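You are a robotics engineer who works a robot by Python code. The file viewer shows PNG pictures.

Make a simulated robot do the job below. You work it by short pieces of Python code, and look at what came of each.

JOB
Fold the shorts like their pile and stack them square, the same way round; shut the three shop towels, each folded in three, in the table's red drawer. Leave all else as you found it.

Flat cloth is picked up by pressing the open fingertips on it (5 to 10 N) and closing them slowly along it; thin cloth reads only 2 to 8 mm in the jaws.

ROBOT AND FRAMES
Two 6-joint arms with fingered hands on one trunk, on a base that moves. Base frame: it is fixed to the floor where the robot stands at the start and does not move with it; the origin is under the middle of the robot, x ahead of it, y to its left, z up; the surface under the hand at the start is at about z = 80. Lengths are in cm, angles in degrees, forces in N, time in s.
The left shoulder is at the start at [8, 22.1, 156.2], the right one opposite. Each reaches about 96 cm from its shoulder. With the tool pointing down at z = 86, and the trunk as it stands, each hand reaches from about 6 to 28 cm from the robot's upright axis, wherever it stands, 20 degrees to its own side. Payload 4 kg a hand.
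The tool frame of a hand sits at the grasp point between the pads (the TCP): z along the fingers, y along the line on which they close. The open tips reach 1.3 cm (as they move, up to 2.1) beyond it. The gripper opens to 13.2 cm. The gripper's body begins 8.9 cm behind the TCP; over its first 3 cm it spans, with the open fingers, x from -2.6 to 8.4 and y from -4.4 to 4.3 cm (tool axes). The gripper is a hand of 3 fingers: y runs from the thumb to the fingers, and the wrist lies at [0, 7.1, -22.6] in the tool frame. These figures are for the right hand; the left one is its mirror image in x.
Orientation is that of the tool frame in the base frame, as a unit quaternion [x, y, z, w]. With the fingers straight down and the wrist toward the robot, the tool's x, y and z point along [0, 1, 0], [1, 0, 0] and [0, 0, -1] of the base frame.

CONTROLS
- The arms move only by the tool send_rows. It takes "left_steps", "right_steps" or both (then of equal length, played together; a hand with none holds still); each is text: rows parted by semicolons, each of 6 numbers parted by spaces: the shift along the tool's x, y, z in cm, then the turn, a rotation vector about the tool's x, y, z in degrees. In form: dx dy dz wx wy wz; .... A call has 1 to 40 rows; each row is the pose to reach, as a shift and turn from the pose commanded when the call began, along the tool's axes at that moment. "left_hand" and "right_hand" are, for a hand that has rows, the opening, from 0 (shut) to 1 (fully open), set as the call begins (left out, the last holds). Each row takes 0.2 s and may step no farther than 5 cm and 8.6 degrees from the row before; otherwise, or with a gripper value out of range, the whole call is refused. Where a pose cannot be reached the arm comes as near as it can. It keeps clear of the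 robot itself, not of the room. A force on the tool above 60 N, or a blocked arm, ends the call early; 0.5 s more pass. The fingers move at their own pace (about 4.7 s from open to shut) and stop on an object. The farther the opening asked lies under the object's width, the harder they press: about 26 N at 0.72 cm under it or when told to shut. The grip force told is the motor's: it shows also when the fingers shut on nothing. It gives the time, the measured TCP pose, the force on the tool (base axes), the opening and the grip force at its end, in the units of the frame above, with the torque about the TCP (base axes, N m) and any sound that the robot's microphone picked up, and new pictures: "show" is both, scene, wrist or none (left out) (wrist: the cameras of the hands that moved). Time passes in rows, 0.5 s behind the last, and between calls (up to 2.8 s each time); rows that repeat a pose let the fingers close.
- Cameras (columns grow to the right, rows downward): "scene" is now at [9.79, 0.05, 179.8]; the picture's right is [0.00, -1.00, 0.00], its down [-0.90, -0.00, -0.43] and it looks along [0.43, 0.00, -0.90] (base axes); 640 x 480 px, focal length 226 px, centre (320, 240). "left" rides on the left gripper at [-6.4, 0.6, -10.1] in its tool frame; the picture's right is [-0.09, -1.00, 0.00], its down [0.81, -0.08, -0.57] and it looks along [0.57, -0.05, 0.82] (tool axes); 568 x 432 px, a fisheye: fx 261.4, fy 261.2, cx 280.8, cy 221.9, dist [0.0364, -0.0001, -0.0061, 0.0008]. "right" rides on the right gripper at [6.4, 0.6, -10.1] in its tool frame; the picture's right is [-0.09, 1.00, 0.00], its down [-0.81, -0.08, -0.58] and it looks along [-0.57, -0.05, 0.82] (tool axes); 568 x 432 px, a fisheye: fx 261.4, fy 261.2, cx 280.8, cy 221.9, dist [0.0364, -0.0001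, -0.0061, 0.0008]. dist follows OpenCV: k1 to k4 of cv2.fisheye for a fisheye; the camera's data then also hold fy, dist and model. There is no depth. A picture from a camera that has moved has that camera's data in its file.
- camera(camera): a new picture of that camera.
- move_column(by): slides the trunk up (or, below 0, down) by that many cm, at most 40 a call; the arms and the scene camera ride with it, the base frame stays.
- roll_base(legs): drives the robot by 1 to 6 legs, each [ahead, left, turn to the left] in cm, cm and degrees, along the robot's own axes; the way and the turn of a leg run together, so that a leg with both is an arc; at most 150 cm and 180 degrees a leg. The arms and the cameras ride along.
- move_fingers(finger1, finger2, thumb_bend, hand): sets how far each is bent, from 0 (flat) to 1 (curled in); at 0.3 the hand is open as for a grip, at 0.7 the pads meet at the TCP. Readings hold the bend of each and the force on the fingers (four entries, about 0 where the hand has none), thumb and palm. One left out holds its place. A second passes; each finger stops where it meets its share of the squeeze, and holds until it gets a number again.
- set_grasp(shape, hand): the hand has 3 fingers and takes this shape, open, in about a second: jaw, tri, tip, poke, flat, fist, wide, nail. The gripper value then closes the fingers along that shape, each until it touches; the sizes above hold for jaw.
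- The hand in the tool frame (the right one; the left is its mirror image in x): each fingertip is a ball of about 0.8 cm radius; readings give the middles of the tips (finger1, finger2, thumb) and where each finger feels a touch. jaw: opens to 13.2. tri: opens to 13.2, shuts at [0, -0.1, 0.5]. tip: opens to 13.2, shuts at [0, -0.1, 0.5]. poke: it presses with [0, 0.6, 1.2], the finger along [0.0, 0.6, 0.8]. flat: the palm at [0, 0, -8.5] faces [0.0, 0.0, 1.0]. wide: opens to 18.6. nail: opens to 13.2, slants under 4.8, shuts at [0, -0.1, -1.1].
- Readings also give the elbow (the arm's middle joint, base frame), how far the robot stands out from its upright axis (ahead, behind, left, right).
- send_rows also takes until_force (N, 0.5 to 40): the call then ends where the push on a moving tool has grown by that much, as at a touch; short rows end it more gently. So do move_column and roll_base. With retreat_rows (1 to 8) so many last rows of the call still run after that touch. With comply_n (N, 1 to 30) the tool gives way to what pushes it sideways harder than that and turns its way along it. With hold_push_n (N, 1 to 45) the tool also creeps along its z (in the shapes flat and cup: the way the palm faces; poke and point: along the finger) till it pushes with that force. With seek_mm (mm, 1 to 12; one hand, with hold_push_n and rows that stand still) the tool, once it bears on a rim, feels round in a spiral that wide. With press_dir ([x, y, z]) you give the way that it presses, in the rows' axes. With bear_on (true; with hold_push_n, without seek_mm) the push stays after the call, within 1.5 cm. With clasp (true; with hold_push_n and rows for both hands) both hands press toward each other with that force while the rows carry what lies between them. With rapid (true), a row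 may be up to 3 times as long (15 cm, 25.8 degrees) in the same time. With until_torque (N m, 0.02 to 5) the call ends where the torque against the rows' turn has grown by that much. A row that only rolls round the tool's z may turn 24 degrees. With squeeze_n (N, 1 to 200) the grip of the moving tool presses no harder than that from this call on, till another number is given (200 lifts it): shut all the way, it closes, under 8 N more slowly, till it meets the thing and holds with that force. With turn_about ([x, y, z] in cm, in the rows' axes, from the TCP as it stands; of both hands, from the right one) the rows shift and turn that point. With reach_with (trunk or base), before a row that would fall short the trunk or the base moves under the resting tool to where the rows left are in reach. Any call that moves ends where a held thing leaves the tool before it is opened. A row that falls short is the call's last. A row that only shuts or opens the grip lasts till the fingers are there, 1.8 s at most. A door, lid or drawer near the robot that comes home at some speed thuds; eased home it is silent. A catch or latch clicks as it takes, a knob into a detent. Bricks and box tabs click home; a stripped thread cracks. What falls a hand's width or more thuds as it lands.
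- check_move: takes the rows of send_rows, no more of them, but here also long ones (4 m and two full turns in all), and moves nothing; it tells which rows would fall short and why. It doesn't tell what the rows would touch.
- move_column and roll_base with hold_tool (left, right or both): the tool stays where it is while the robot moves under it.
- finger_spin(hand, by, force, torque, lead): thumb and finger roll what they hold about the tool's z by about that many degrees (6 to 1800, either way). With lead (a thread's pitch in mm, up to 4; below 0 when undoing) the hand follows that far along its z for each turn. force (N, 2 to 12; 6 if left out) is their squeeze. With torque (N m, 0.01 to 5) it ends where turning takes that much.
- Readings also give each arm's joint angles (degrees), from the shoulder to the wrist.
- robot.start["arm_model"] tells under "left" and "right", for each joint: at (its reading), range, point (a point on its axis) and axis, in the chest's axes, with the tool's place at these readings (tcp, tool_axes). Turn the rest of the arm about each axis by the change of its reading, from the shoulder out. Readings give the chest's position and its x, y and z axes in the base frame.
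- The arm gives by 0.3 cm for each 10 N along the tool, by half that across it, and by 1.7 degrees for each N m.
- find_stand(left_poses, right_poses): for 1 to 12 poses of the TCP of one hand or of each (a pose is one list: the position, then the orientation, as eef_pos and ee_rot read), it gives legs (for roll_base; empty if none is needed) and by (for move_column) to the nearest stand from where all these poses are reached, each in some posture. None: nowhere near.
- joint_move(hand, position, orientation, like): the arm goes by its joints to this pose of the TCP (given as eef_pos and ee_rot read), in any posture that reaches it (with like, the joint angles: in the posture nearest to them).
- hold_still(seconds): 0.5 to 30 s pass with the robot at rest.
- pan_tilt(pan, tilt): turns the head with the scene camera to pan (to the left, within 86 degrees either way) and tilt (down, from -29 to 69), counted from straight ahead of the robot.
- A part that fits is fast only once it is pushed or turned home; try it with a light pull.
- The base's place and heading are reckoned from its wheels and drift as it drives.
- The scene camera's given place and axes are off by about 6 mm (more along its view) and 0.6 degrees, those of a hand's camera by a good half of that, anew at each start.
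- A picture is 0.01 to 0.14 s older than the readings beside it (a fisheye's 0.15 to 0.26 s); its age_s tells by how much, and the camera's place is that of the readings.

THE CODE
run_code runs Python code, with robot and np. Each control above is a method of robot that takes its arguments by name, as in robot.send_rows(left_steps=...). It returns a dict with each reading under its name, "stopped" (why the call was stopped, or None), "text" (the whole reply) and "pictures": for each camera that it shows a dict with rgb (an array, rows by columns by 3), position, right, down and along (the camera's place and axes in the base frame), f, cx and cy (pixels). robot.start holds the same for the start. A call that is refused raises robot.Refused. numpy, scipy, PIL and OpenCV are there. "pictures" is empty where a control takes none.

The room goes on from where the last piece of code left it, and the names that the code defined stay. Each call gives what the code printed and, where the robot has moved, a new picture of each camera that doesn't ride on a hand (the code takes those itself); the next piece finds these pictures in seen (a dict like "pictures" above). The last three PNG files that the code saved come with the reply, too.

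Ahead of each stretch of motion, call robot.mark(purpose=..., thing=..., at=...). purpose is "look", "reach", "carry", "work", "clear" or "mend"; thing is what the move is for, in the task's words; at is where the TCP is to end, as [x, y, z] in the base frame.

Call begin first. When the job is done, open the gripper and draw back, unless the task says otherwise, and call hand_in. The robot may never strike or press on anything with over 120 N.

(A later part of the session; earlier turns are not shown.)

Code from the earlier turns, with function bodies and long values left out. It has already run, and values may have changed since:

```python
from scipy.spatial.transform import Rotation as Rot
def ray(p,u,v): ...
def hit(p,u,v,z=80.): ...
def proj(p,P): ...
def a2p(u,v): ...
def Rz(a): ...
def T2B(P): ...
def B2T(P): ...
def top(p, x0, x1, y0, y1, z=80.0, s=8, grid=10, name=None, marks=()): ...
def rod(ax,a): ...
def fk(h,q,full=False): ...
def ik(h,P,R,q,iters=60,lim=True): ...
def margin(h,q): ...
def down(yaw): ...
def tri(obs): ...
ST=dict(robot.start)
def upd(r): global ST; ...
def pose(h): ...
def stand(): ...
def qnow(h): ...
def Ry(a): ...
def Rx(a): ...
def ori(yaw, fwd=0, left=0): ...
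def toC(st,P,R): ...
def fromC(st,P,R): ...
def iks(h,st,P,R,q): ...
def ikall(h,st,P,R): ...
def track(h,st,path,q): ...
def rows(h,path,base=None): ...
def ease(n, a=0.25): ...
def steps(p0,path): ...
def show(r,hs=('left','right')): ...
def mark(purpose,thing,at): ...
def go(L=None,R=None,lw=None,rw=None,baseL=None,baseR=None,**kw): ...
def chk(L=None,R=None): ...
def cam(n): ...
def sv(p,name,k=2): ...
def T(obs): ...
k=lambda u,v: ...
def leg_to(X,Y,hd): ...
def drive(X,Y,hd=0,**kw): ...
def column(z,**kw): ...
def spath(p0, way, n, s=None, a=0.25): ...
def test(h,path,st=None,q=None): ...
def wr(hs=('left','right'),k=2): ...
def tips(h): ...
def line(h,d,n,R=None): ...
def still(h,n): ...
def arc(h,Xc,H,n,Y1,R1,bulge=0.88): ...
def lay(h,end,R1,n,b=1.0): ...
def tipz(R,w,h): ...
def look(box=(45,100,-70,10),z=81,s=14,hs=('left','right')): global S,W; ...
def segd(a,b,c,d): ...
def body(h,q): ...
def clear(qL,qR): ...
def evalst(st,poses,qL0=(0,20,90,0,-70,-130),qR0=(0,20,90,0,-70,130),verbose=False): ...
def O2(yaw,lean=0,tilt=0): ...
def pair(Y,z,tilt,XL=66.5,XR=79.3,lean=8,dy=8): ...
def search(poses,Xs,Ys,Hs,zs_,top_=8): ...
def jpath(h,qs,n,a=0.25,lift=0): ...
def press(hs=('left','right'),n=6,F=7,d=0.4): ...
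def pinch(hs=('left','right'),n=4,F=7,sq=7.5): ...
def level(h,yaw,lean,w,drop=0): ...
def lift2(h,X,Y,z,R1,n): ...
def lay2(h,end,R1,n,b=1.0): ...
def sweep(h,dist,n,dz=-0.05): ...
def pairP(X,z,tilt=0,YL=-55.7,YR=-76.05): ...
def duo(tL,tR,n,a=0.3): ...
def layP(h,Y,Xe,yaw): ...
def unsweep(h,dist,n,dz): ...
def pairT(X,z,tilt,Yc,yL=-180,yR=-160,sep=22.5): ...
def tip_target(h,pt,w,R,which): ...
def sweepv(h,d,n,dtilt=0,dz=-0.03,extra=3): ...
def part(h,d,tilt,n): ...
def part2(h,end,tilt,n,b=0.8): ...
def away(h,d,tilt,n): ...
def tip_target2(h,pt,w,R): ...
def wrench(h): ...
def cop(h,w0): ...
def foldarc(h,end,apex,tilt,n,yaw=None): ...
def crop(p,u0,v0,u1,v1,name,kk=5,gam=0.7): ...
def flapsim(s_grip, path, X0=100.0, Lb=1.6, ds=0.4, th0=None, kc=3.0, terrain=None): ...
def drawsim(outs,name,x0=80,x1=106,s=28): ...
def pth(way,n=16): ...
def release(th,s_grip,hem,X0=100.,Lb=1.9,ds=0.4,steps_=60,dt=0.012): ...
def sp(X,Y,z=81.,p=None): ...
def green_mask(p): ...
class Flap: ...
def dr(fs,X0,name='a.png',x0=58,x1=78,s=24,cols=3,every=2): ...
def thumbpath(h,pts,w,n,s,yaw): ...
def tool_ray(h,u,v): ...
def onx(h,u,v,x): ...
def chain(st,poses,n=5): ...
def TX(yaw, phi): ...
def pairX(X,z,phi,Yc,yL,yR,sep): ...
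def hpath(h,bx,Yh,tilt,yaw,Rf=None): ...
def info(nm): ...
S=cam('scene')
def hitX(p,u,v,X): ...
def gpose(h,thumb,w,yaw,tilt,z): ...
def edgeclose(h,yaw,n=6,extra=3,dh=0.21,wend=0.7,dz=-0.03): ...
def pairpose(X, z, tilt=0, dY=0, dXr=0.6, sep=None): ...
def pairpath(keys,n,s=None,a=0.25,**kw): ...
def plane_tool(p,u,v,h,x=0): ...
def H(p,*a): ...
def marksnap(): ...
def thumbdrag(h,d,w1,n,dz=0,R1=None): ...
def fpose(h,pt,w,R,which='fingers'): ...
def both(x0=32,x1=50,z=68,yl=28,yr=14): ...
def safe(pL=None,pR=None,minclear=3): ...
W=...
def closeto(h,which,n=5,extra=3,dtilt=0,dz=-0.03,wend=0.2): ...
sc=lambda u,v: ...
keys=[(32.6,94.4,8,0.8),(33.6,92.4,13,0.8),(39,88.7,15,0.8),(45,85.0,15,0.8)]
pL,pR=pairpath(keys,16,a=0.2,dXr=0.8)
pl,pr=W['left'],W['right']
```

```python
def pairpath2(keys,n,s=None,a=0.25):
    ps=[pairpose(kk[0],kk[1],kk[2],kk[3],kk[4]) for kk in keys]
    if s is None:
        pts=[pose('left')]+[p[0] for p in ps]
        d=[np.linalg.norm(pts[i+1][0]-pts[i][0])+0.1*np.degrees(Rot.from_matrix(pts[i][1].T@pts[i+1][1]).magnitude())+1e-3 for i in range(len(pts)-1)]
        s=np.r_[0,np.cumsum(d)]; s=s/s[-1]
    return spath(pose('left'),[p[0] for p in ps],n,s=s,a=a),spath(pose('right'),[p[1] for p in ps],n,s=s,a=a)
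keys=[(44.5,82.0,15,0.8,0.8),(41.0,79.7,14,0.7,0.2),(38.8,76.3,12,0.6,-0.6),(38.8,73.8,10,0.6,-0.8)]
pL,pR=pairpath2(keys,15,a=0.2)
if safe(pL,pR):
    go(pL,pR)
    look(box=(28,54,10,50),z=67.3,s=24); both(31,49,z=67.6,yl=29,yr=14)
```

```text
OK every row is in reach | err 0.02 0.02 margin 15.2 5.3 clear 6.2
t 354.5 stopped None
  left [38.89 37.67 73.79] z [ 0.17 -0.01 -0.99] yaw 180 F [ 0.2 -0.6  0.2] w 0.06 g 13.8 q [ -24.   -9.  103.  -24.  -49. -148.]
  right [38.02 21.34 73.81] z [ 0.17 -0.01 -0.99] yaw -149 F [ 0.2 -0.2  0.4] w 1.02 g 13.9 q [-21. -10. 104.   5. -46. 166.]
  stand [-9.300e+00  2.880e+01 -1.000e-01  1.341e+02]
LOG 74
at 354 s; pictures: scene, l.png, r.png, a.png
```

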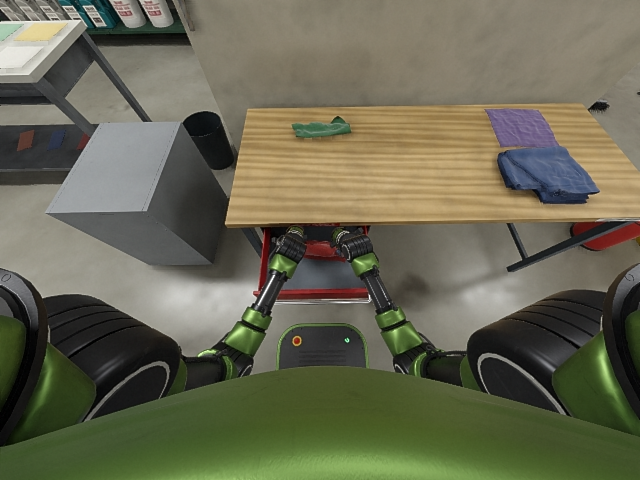

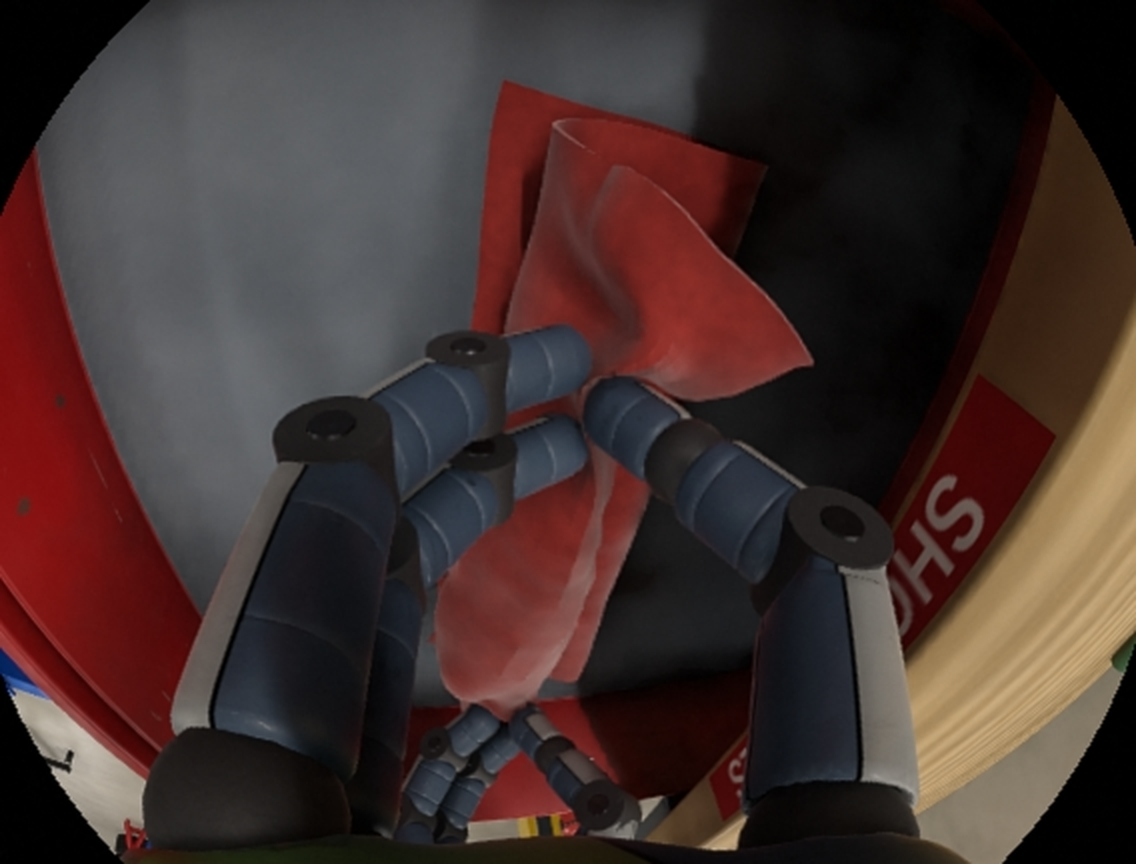

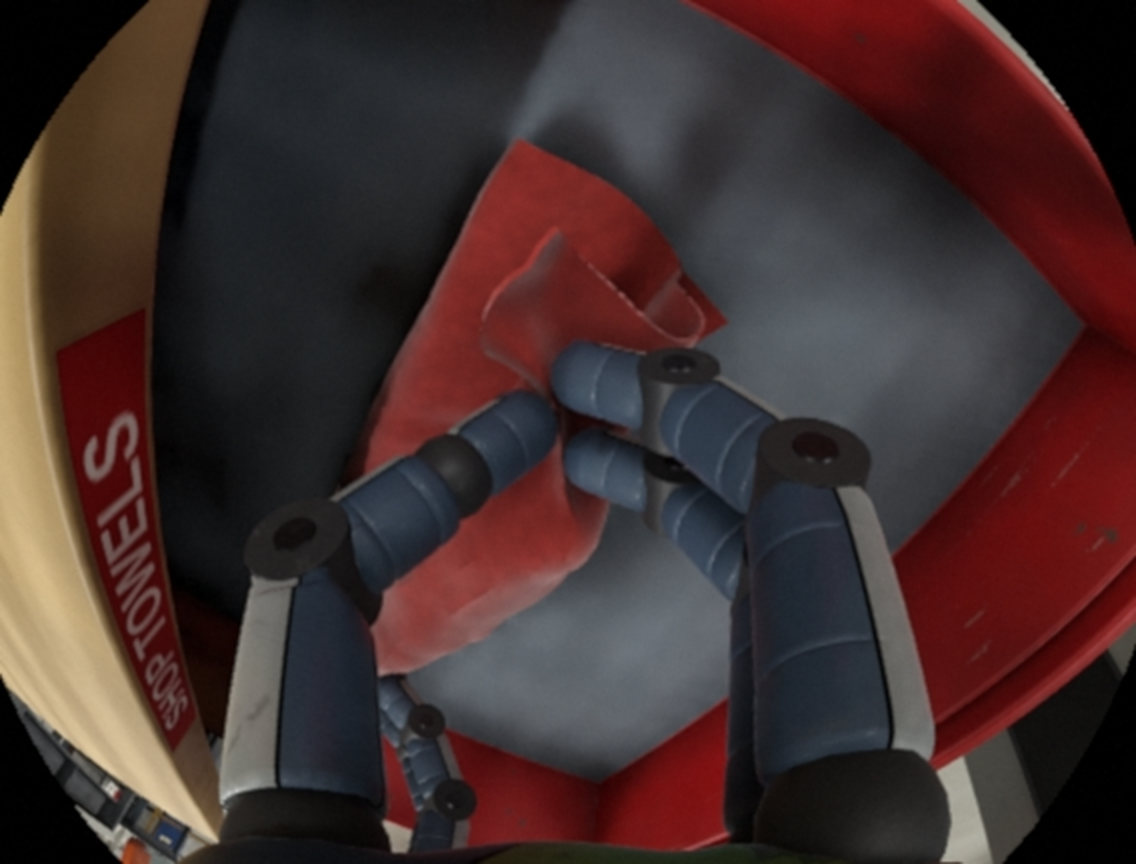

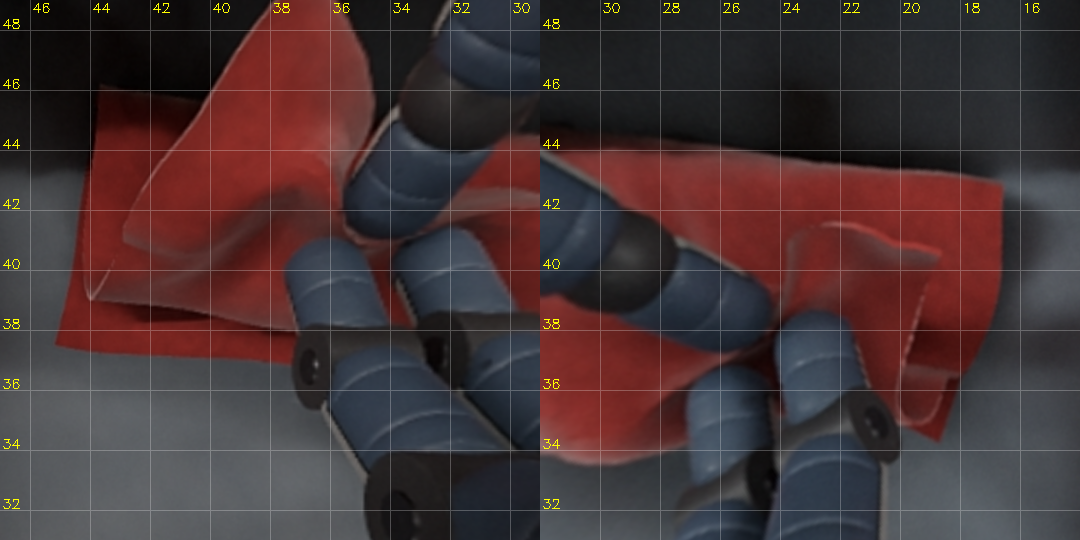

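```python
keys=[(39.8,71.8,9,0.6,-1.2),(40.9,70.3,7,0.6,-1.7),(41.3,69.4,6,0.6,-1.9)]
pL,pR=pairpath2(keys,8,a=0.25)
if safe(pL,pR):
    go(pL,pR)
    look(box=(28,54,10,50),z=67.3,s=24); both(31,49,z=67.8,yl=29,yr=14)
```

```text
OK every row is in reach | err 0.02 0.01 margin 22.3 6.2 clear 6.4
t 356.4 stopped None
  left [41.23 37.76 69.42] z [ 0.1 -0.  -1. ] yaw -180 F [ 0.1 -2.   0.2] w 0.06 g 14.0 q [ -21.   -3.   91.  -22.  -46. -149.]
  right [39.38 21.33 69.41] z [ 0.09 -0.01 -1.  ] yaw -149 F [0.9 1.  0.4] w 1.02 g 13.9 q [-19.  -5.  93.   8. -44. 164.]
  stand [-9.300e+00  2.880e+01 -1.000e-01  1.341e+02]
LOG 75
at 356 s; pictures: scene, l.png, r.png, a.png
```

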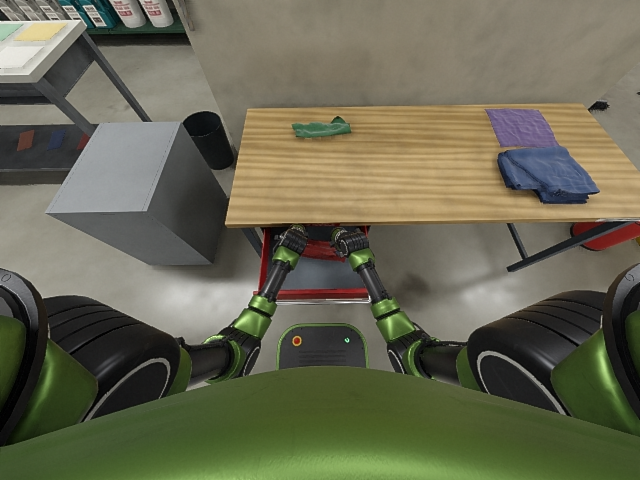

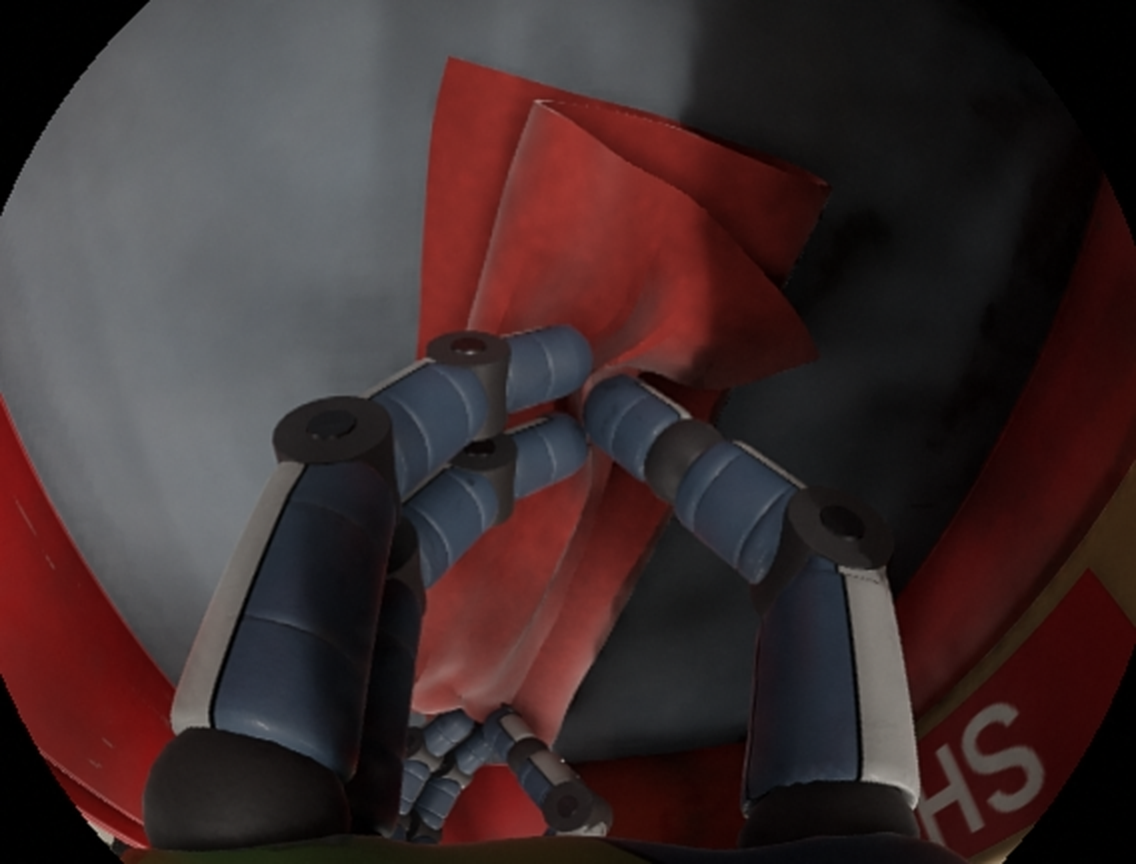

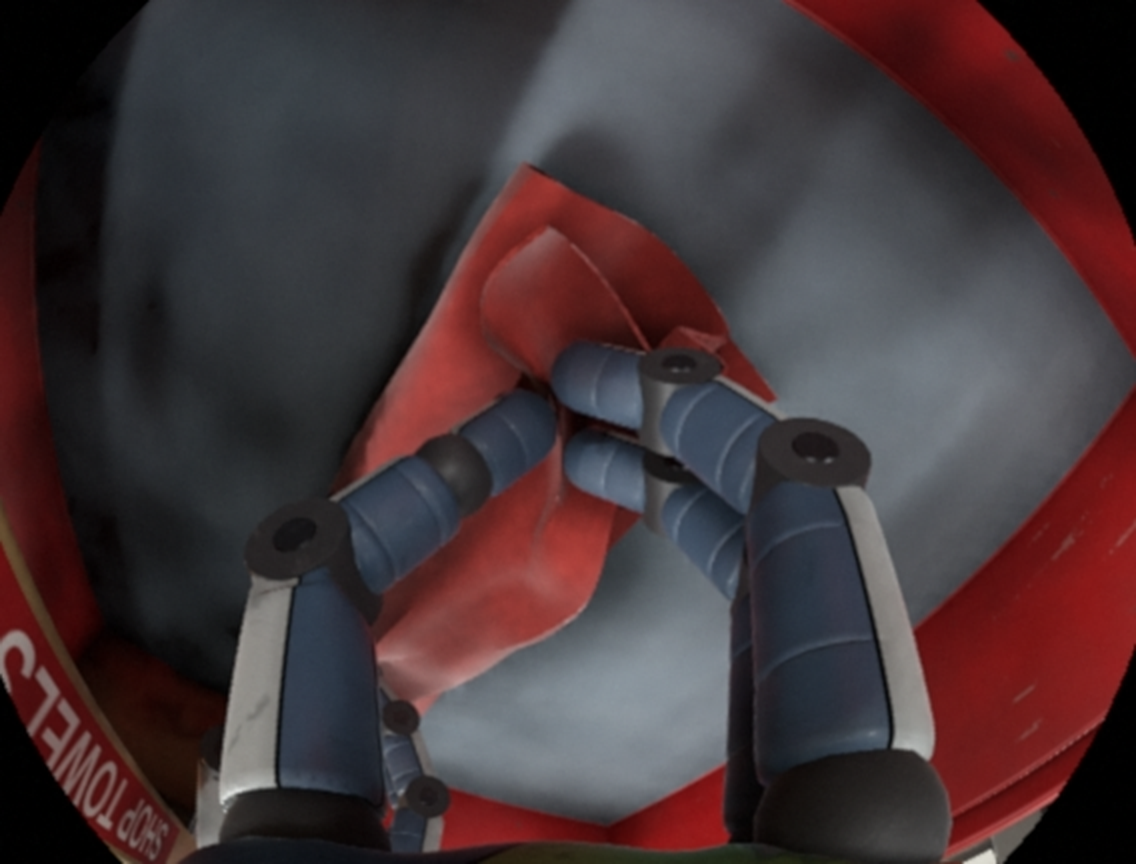

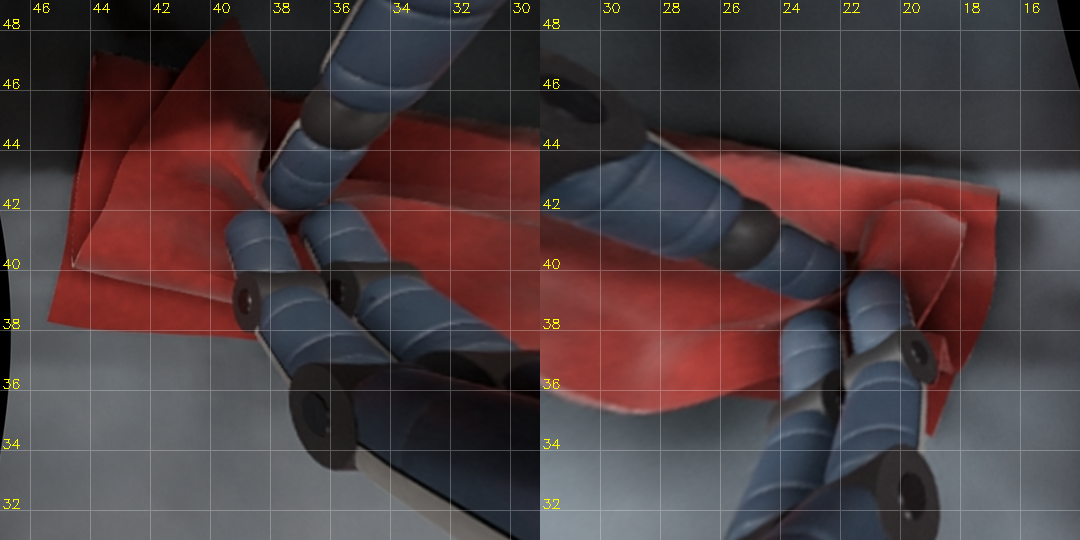

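```python
w0={h:wrench(h) for h in ('left','right')}
PL,RL_=pose('left'); PR,RR_=pose('right')
RLq=TX(-176,-0.6); RRq=TX(-147,-0.6)
a0=(PL+[-0.1,0,-0.85],RL_); b0=(PR+[0,0,-0.85],RR_)
pL=spath((PL,RL_),[a0],2)+[a0]+spath(a0,[(PL+[-3.4,0.1,-0.9],RLq)],7)
pR=spath((PR,RR_),[b0],2)+[b0]+spath(b0,[(PR+[-0.2,0,-0.9],RRq)],7)
if safe(pL,pR):
    mark('work','red shop towel',pL[-1][0])
    go(pL,pR,hold_push_n=5)
    for h in ('left','right'): cop(h,w0[h]); print(tips(h).round(2))
    W=wr(('left','right')); both(30,48,z=67.8,yl=29,yr=14)
```

```text
OK every row is in reach | err 0.01 0.01 margin 23.4 8.6 clear 6.3
t 358.9 stopped None
  left [38.07 37.82 68.51] z [-0.01 -0.   -1.  ] yaw -176 F [ 1.7 -1.3  5.1] w 0.05 g 14.3 q [ -22.   -4.   92.  -20.  -53. -146.]
  right [39.32 21.34 68.32] z [-0.01 -0.01 -1.  ] yaw -147 F [0.1 0.3 5.3] w 1.04 g 13.9 q [-17.  -2.  89.  13. -49. 159.]
  stand [-9.400e+00  2.880e+01 -1.000e-01  1.341e+02]
left F [1.6 0.7 4.9] cop toward fingers (cm): -0.64
[[37.67 39.04 67.96]
 [38.03 36.66 68.02]
 [39.32 37.98 68.22]]
right F [-0.8 -0.7  4.9] cop toward fingers (cm): -0.63
[[39.35 20.   68.04]
 [37.96 21.81 68.06]
 [40.04 21.88 68.24]]
at 359 s; pictures: scene, l.png, r.png, a.png
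```

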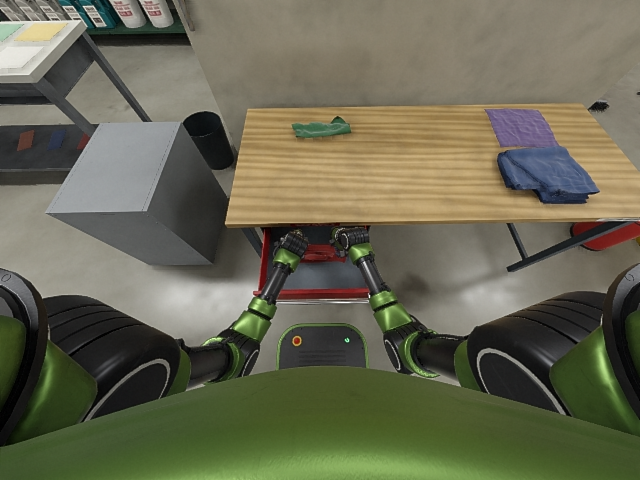

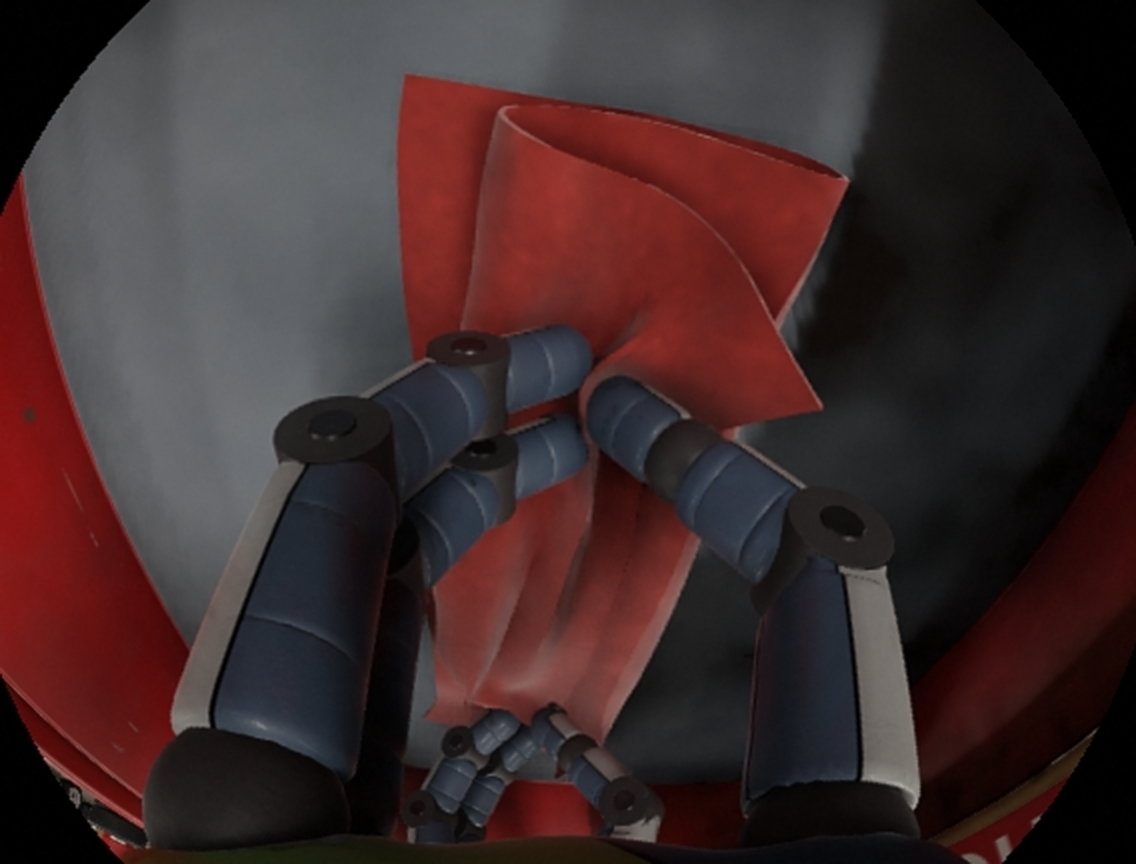

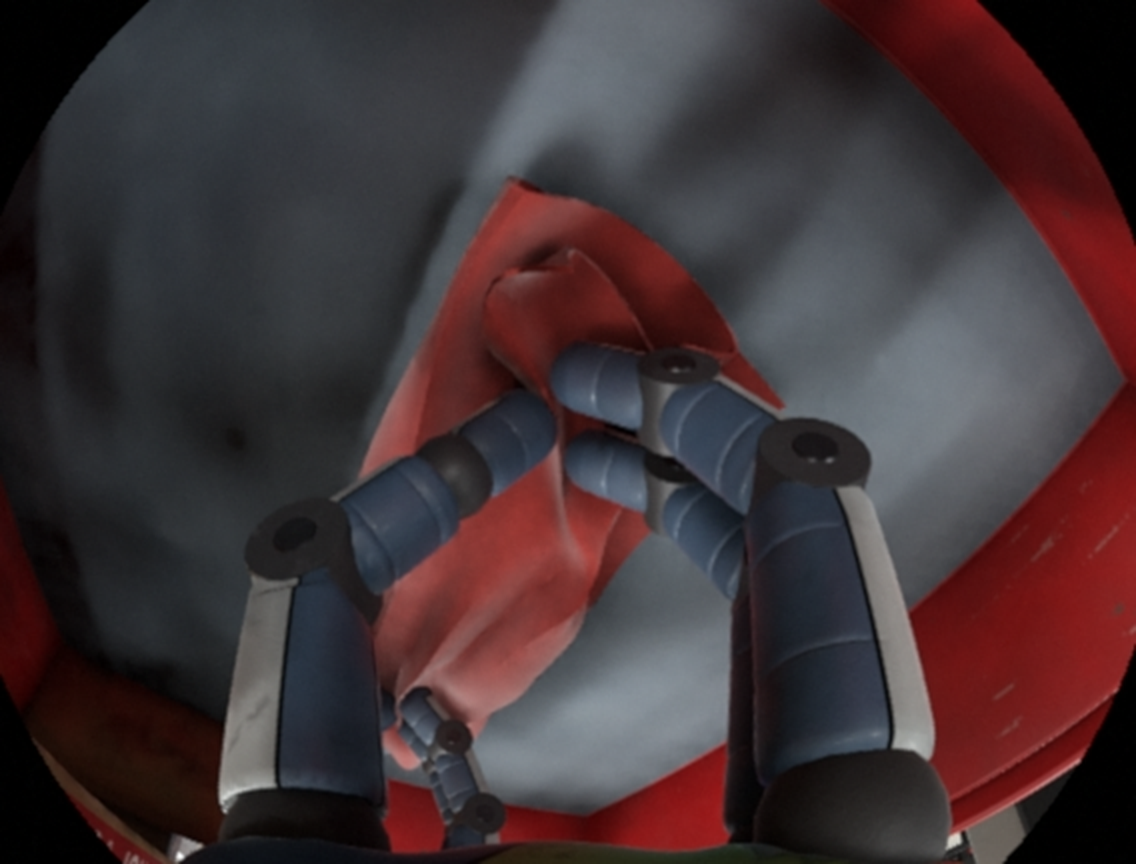

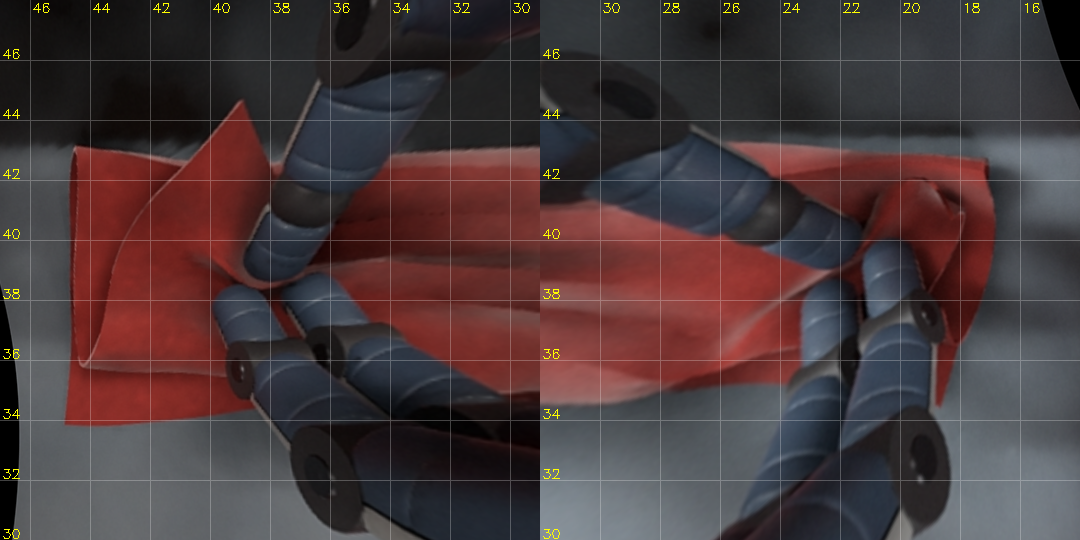

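```python
def openfrom(h,w1,n=5,extra=1,dz=-0.02,wact=None):
    P,R=pose(h); w=ST[h+'_gripper_width'] if wact is None else wact
    d=-R[:,1]*(w1-w)/2; d[2]=0
    return [(P+d*min(1,i/n)+[0,0,dz],R) for i in range(1,n+extra+1)]
pL=openfrom('left',2.8,wact=-0.1); pR=openfrom('right',2.3,wact=0.1,n=4,extra=2)
go(pL,pR,lw=2.8,rw=2.3,hold_push_n=5)
for h in ('left','right'): print(tips(h).round(2))
W=wr(('left','right')); both(30,48,z=67.8,yl=29,yr=14)
```

```text
t 360.7 stopped None
  left [39.35 37.97 68.42] z [-0.01 -0.   -1.  ] yaw -176 F [-0.3  0.4  2.2] w 1.82 g 2.5 q [ -21.   -2.   90.  -20.  -53. -148.]
  right [40.17 21.86 68.32] z [-0.01 -0.01 -1.  ] yaw -147 F [-0.3 -0.2  0.4] w 1.71 g 5.5 q [-18.  -0.  87.  13. -50. 160.]
  stand [-9.300e+00  2.880e+01 -1.000e-01  1.341e+02]
[[37.77 39.06 68.06]
 [37.96 36.65 68.  ]
 [40.57 38.03 68.18]]
[[39.87 20.24 68.16]
 [38.58 22.27 68.13]
 [40.83 22.26 68.37]]
at 361 s; pictures: scene, l.png, r.png, a.png
```

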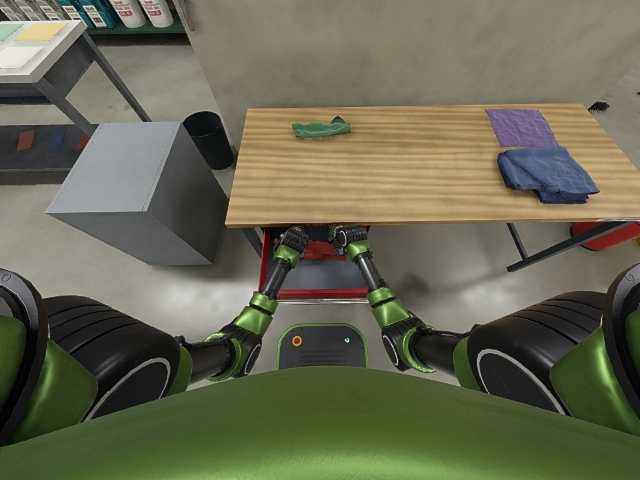

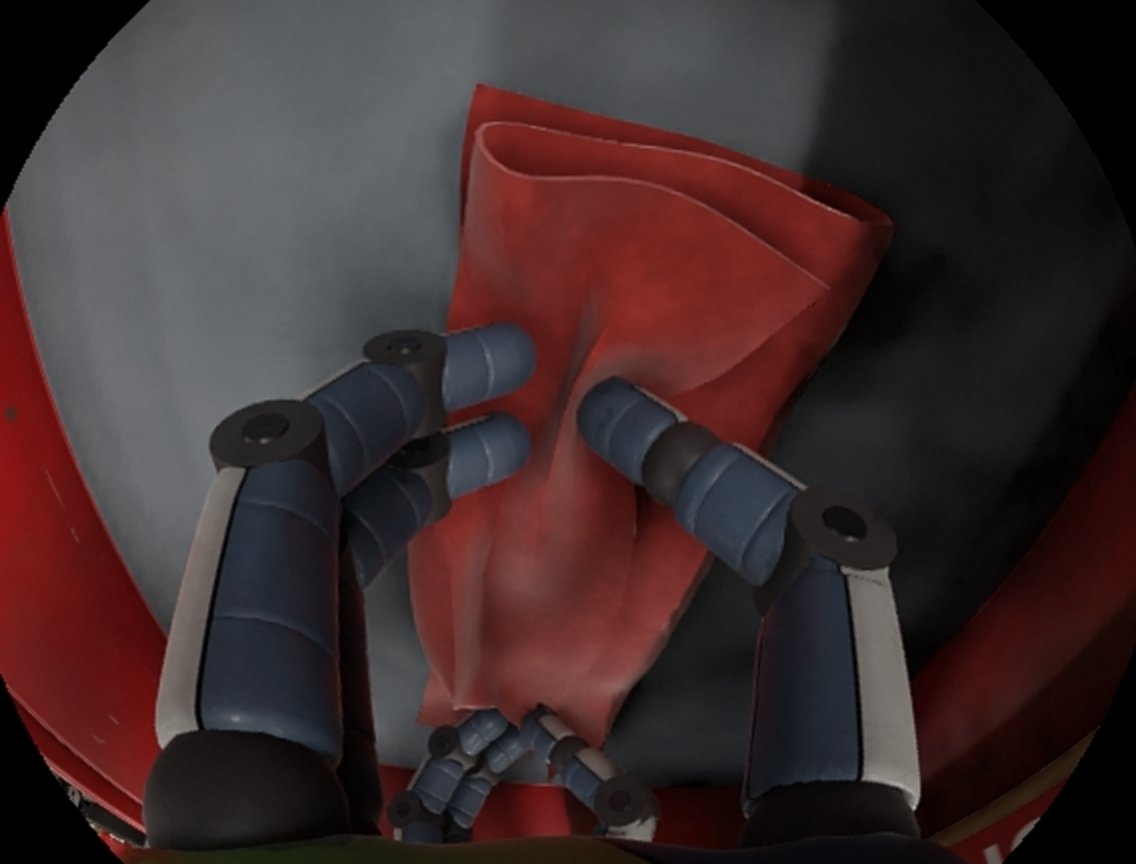

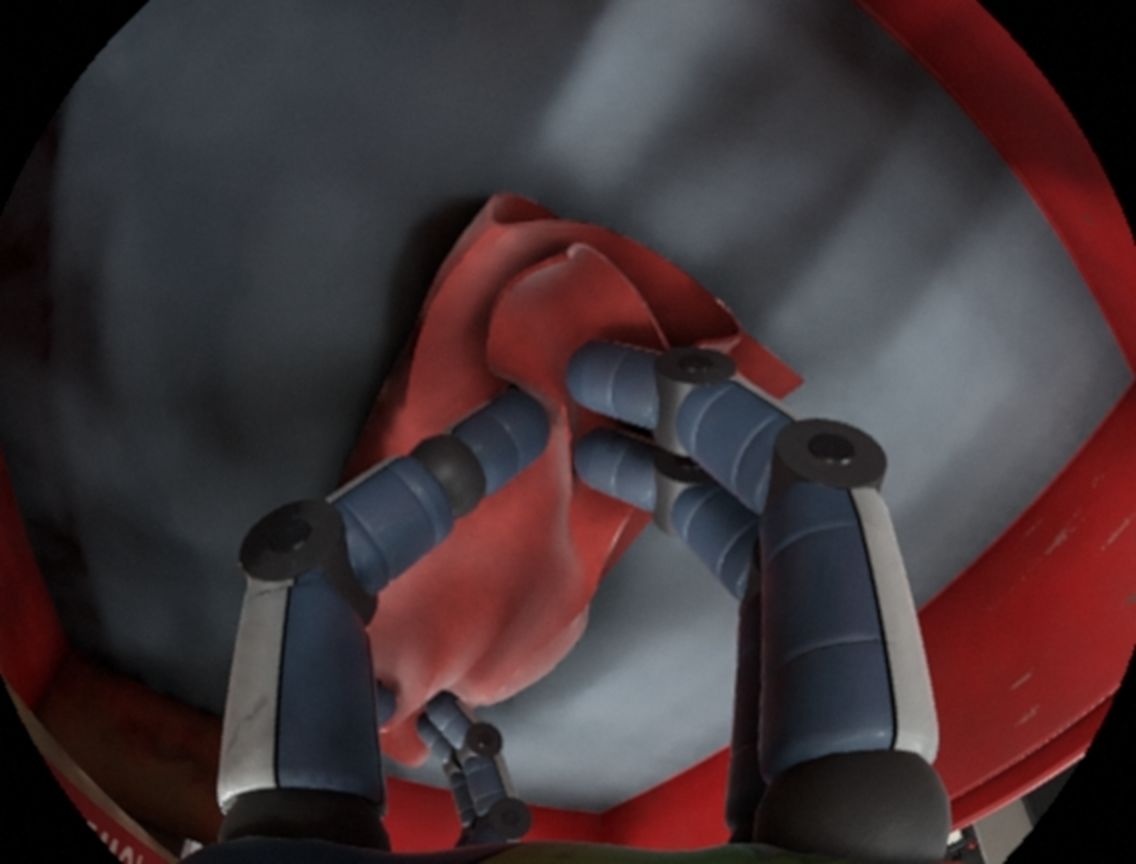

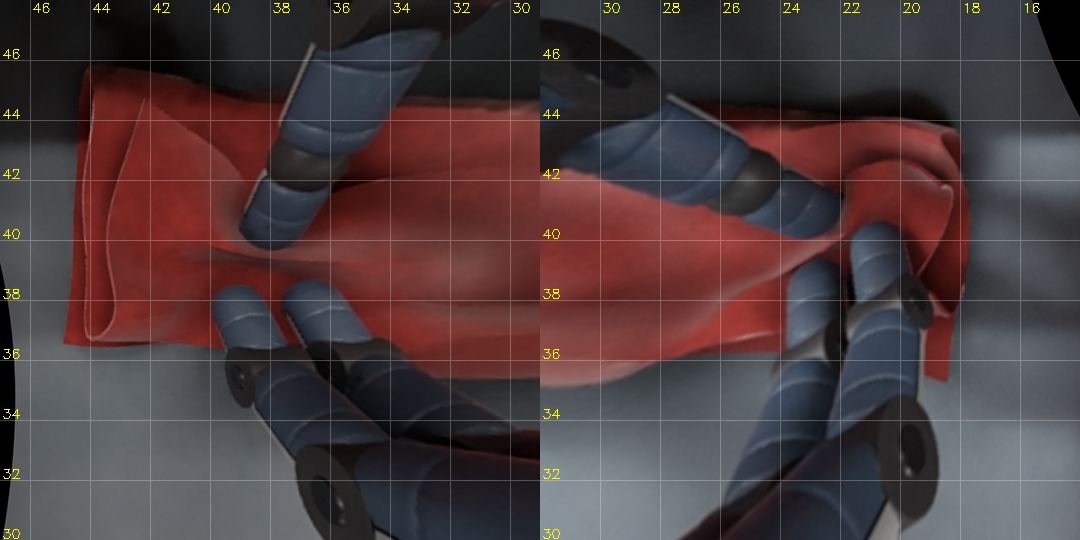

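```python
PL,RL_=pose('left'); PR,RR_=pose('right')
pL=[(PL+[0,0,0.15],RL_)]*2+spath((PL+[0,0,0.15],RL_),[(PL+[0,0,1.5],RL_),(PL+[-0.5,0.3,3.6],TX(-178,12))],6)
pR=[(PR+[0.1,0,0.15],RR_)]*2+spath((PR+[0.1,0,0.15],RR_),[(PR+[0.1,0,1.5],RR_),(PR+[-1.2,0.5,3.8],TX(-150,12))],6)
if safe(pL,pR):
    mark('clear','red shop towel',pL[-1][0])
    go(pL,pR,lw=2.4,rw=2.6)
    look(box=(28,54,10,50),z=67.3,s=24); both(30,48,z=67.8,yl=29,yr=14)
```

```text
OK every row is in reach | err 0.02 0.01 margin 23.8 11.2 clear 6.1
t 363.2 stopped None
  left [38.82 38.33 71.88] z [ 0.21  0.01 -0.98] yaw -178 F [ 0.1 -0.4 -0.7] w 2.24 g 0.1 q [ -24.  -10.  100.  -30.  -45. -141.]
  right [38.95 22.39 72.12] z [ 0.18  0.1  -0.98] yaw -150 F [ 0.6 -0.8 -0.1] w 2.56 g 0.0 q [-18.  -9.  99.  15. -40. 160.]
  stand [-9.300e+00  2.880e+01 -1.000e-01  1.341e+02]
LOG 76
at 363 s; pictures: scene, l.png, r.png, a.png
```

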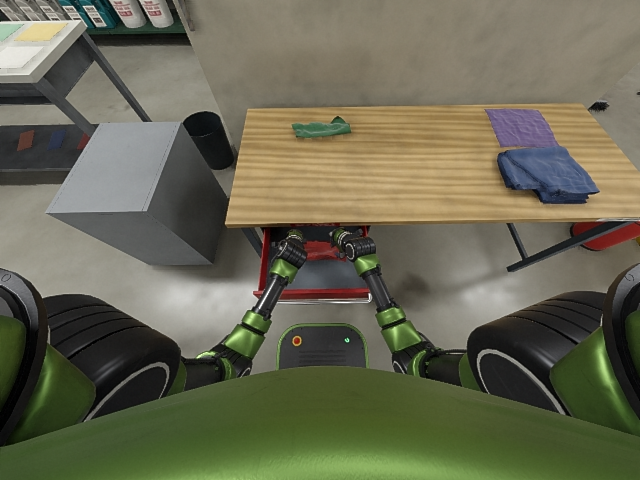

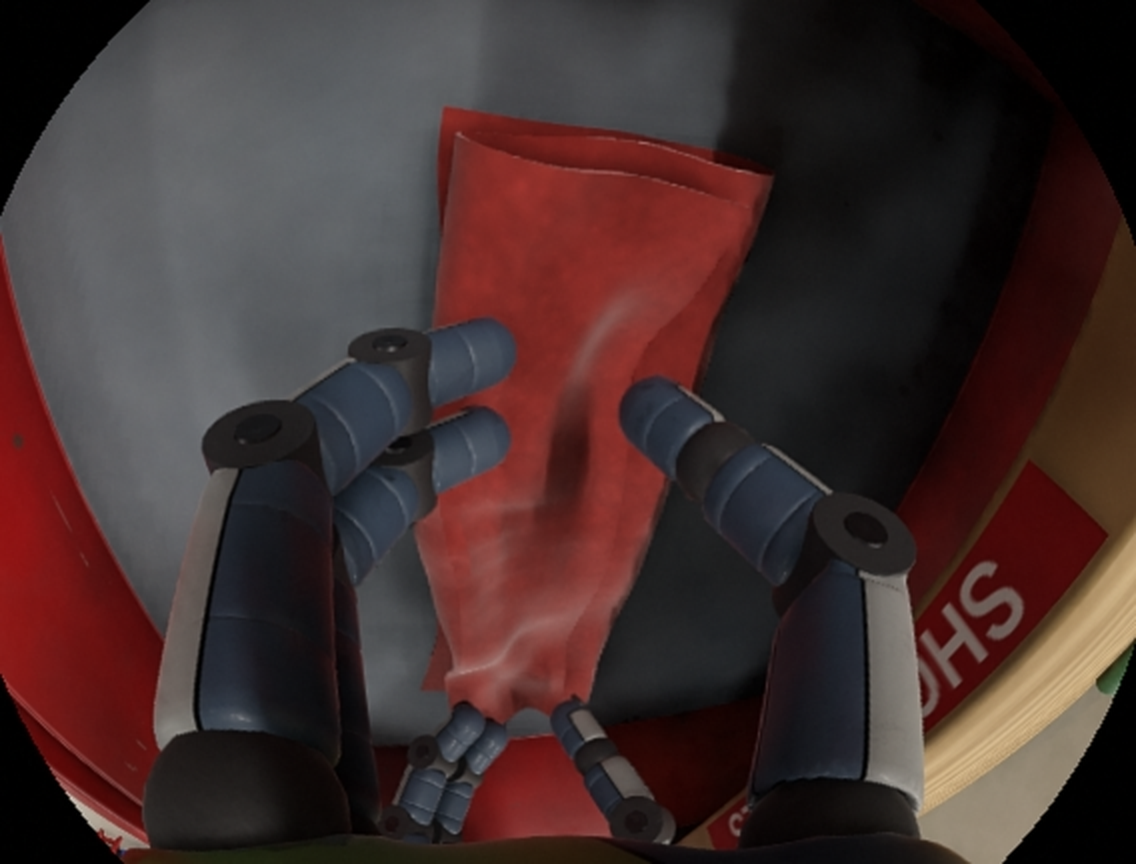

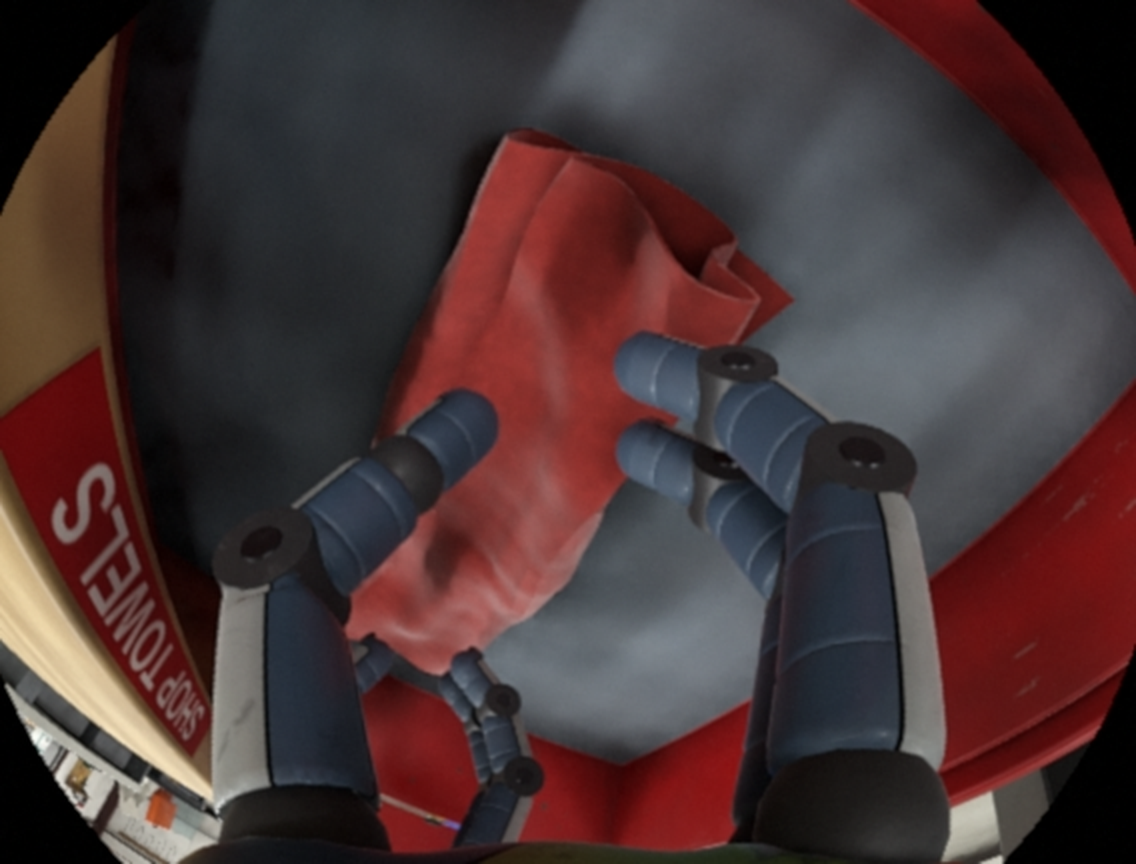

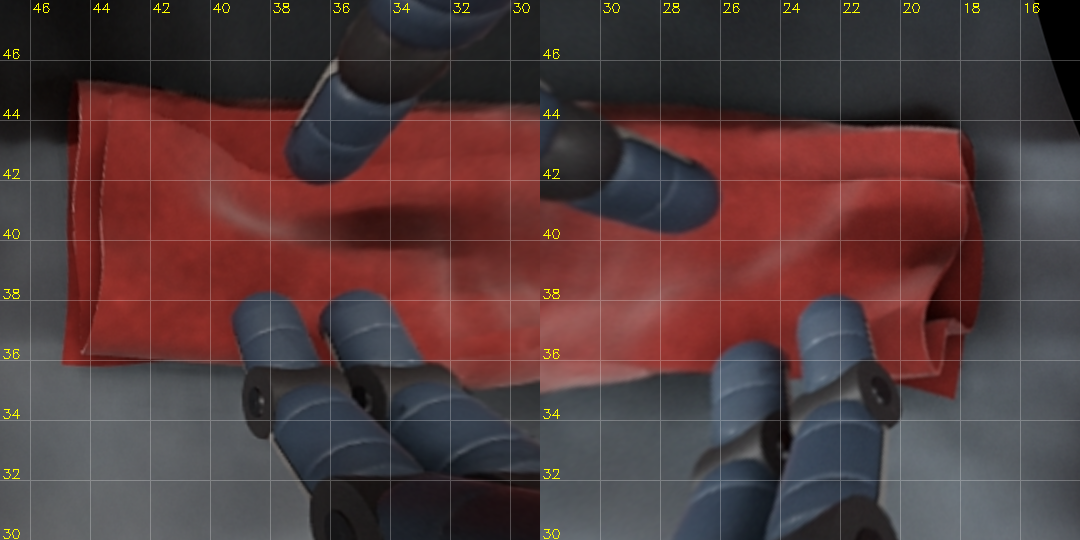

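```python
RLs=TX(-180,16); RRs=TX(-152,16); wl=1.6
a0=fpose('left',[36.8,38.6,68.25],wl,RLs); b0=fpose('right',[36.8,22.3,68.3],wl,RRs)
pL=spath(pose('left'),[a0],5); pR=spath(pose('right'),[b0],5)
pL2=[a0]+spath(a0,[(a0[0]+[4.7,0,0],RLs)],7); pR2=[b0]+spath(b0,[(b0[0]+[5.0,0,0],RRs)],7)
print(pL2[-1][0],pR2[-1][0])
if safe(pL+pL2,pR+pR2):
    mark('carry','red shop towel',pL2[-1][0])
    go(pL,pR,lw=wl,rw=wl)
    PL,_=pose('left'); PR,_=pose('right')
    dl=PL-a0[0]+[0,0,-0.15]; dr=PR-b0[0]+[0,0,-0.15]; print(dl,dr)
    go([(P+dl,R) for P,R in pL2],[(P+dr,R) for P,R in pR2],hold_push_n=3)
    look(box=(28,54,10,50),z=67.3,s=24); both(34,52,z=67.8,yl=29,yr=14)
```

```text
[42.90020004 38.6        69.17165062] [43.03630325 22.9573541  69.22165062]
OK every row is in reach | err 0.01 0.01 margin 31.3 9.3 clear 8.3
t 364.7 stopped None
  left [38.24 38.56 69.18] z [ 0.27  0.   -0.96] yaw -180 F [ 0.4 -0.4 -0.3] w 1.5 g 0.1 q [ -25.  -12.   96.  -36.  -36. -134.]
  right [38.02 22.97 69.23] z [ 0.24  0.13 -0.96] yaw -152 F [ 0.3 -0.8  0.8] w 1.49 g 0.1 q [-20. -12.  95.  14. -29. 163.]
  stand [-9.300e+00  2.880e+01 -1.000e-01  1.341e+02]
[ 0.03662468 -0.03923191 -0.14165062] [-0.01312172  0.01082098 -0.14165062]
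t 367.0 stopped None
  left [42.96 38.52 68.98] z [ 0.28  0.   -0.96] yaw -180 F [-0.4 -0.6 -0.6] w 1.5 g 0.0 q [ -22.   -6.   89.  -34.  -34. -138.]
  right [42.94 22.87 69.33] z [ 0.25  0.13 -0.96] yaw -152 F [-0.4 -0.5  0.6] w 1.54 g 0.1 q [-17.  -5.  89.  18. -30. 158.]
  stand [-9.300e+00  2.880e+01 -1.000e-01  1.341e+02]
LOG 77
at 367 s; pictures: scene, l.png, r.png, a.png
```

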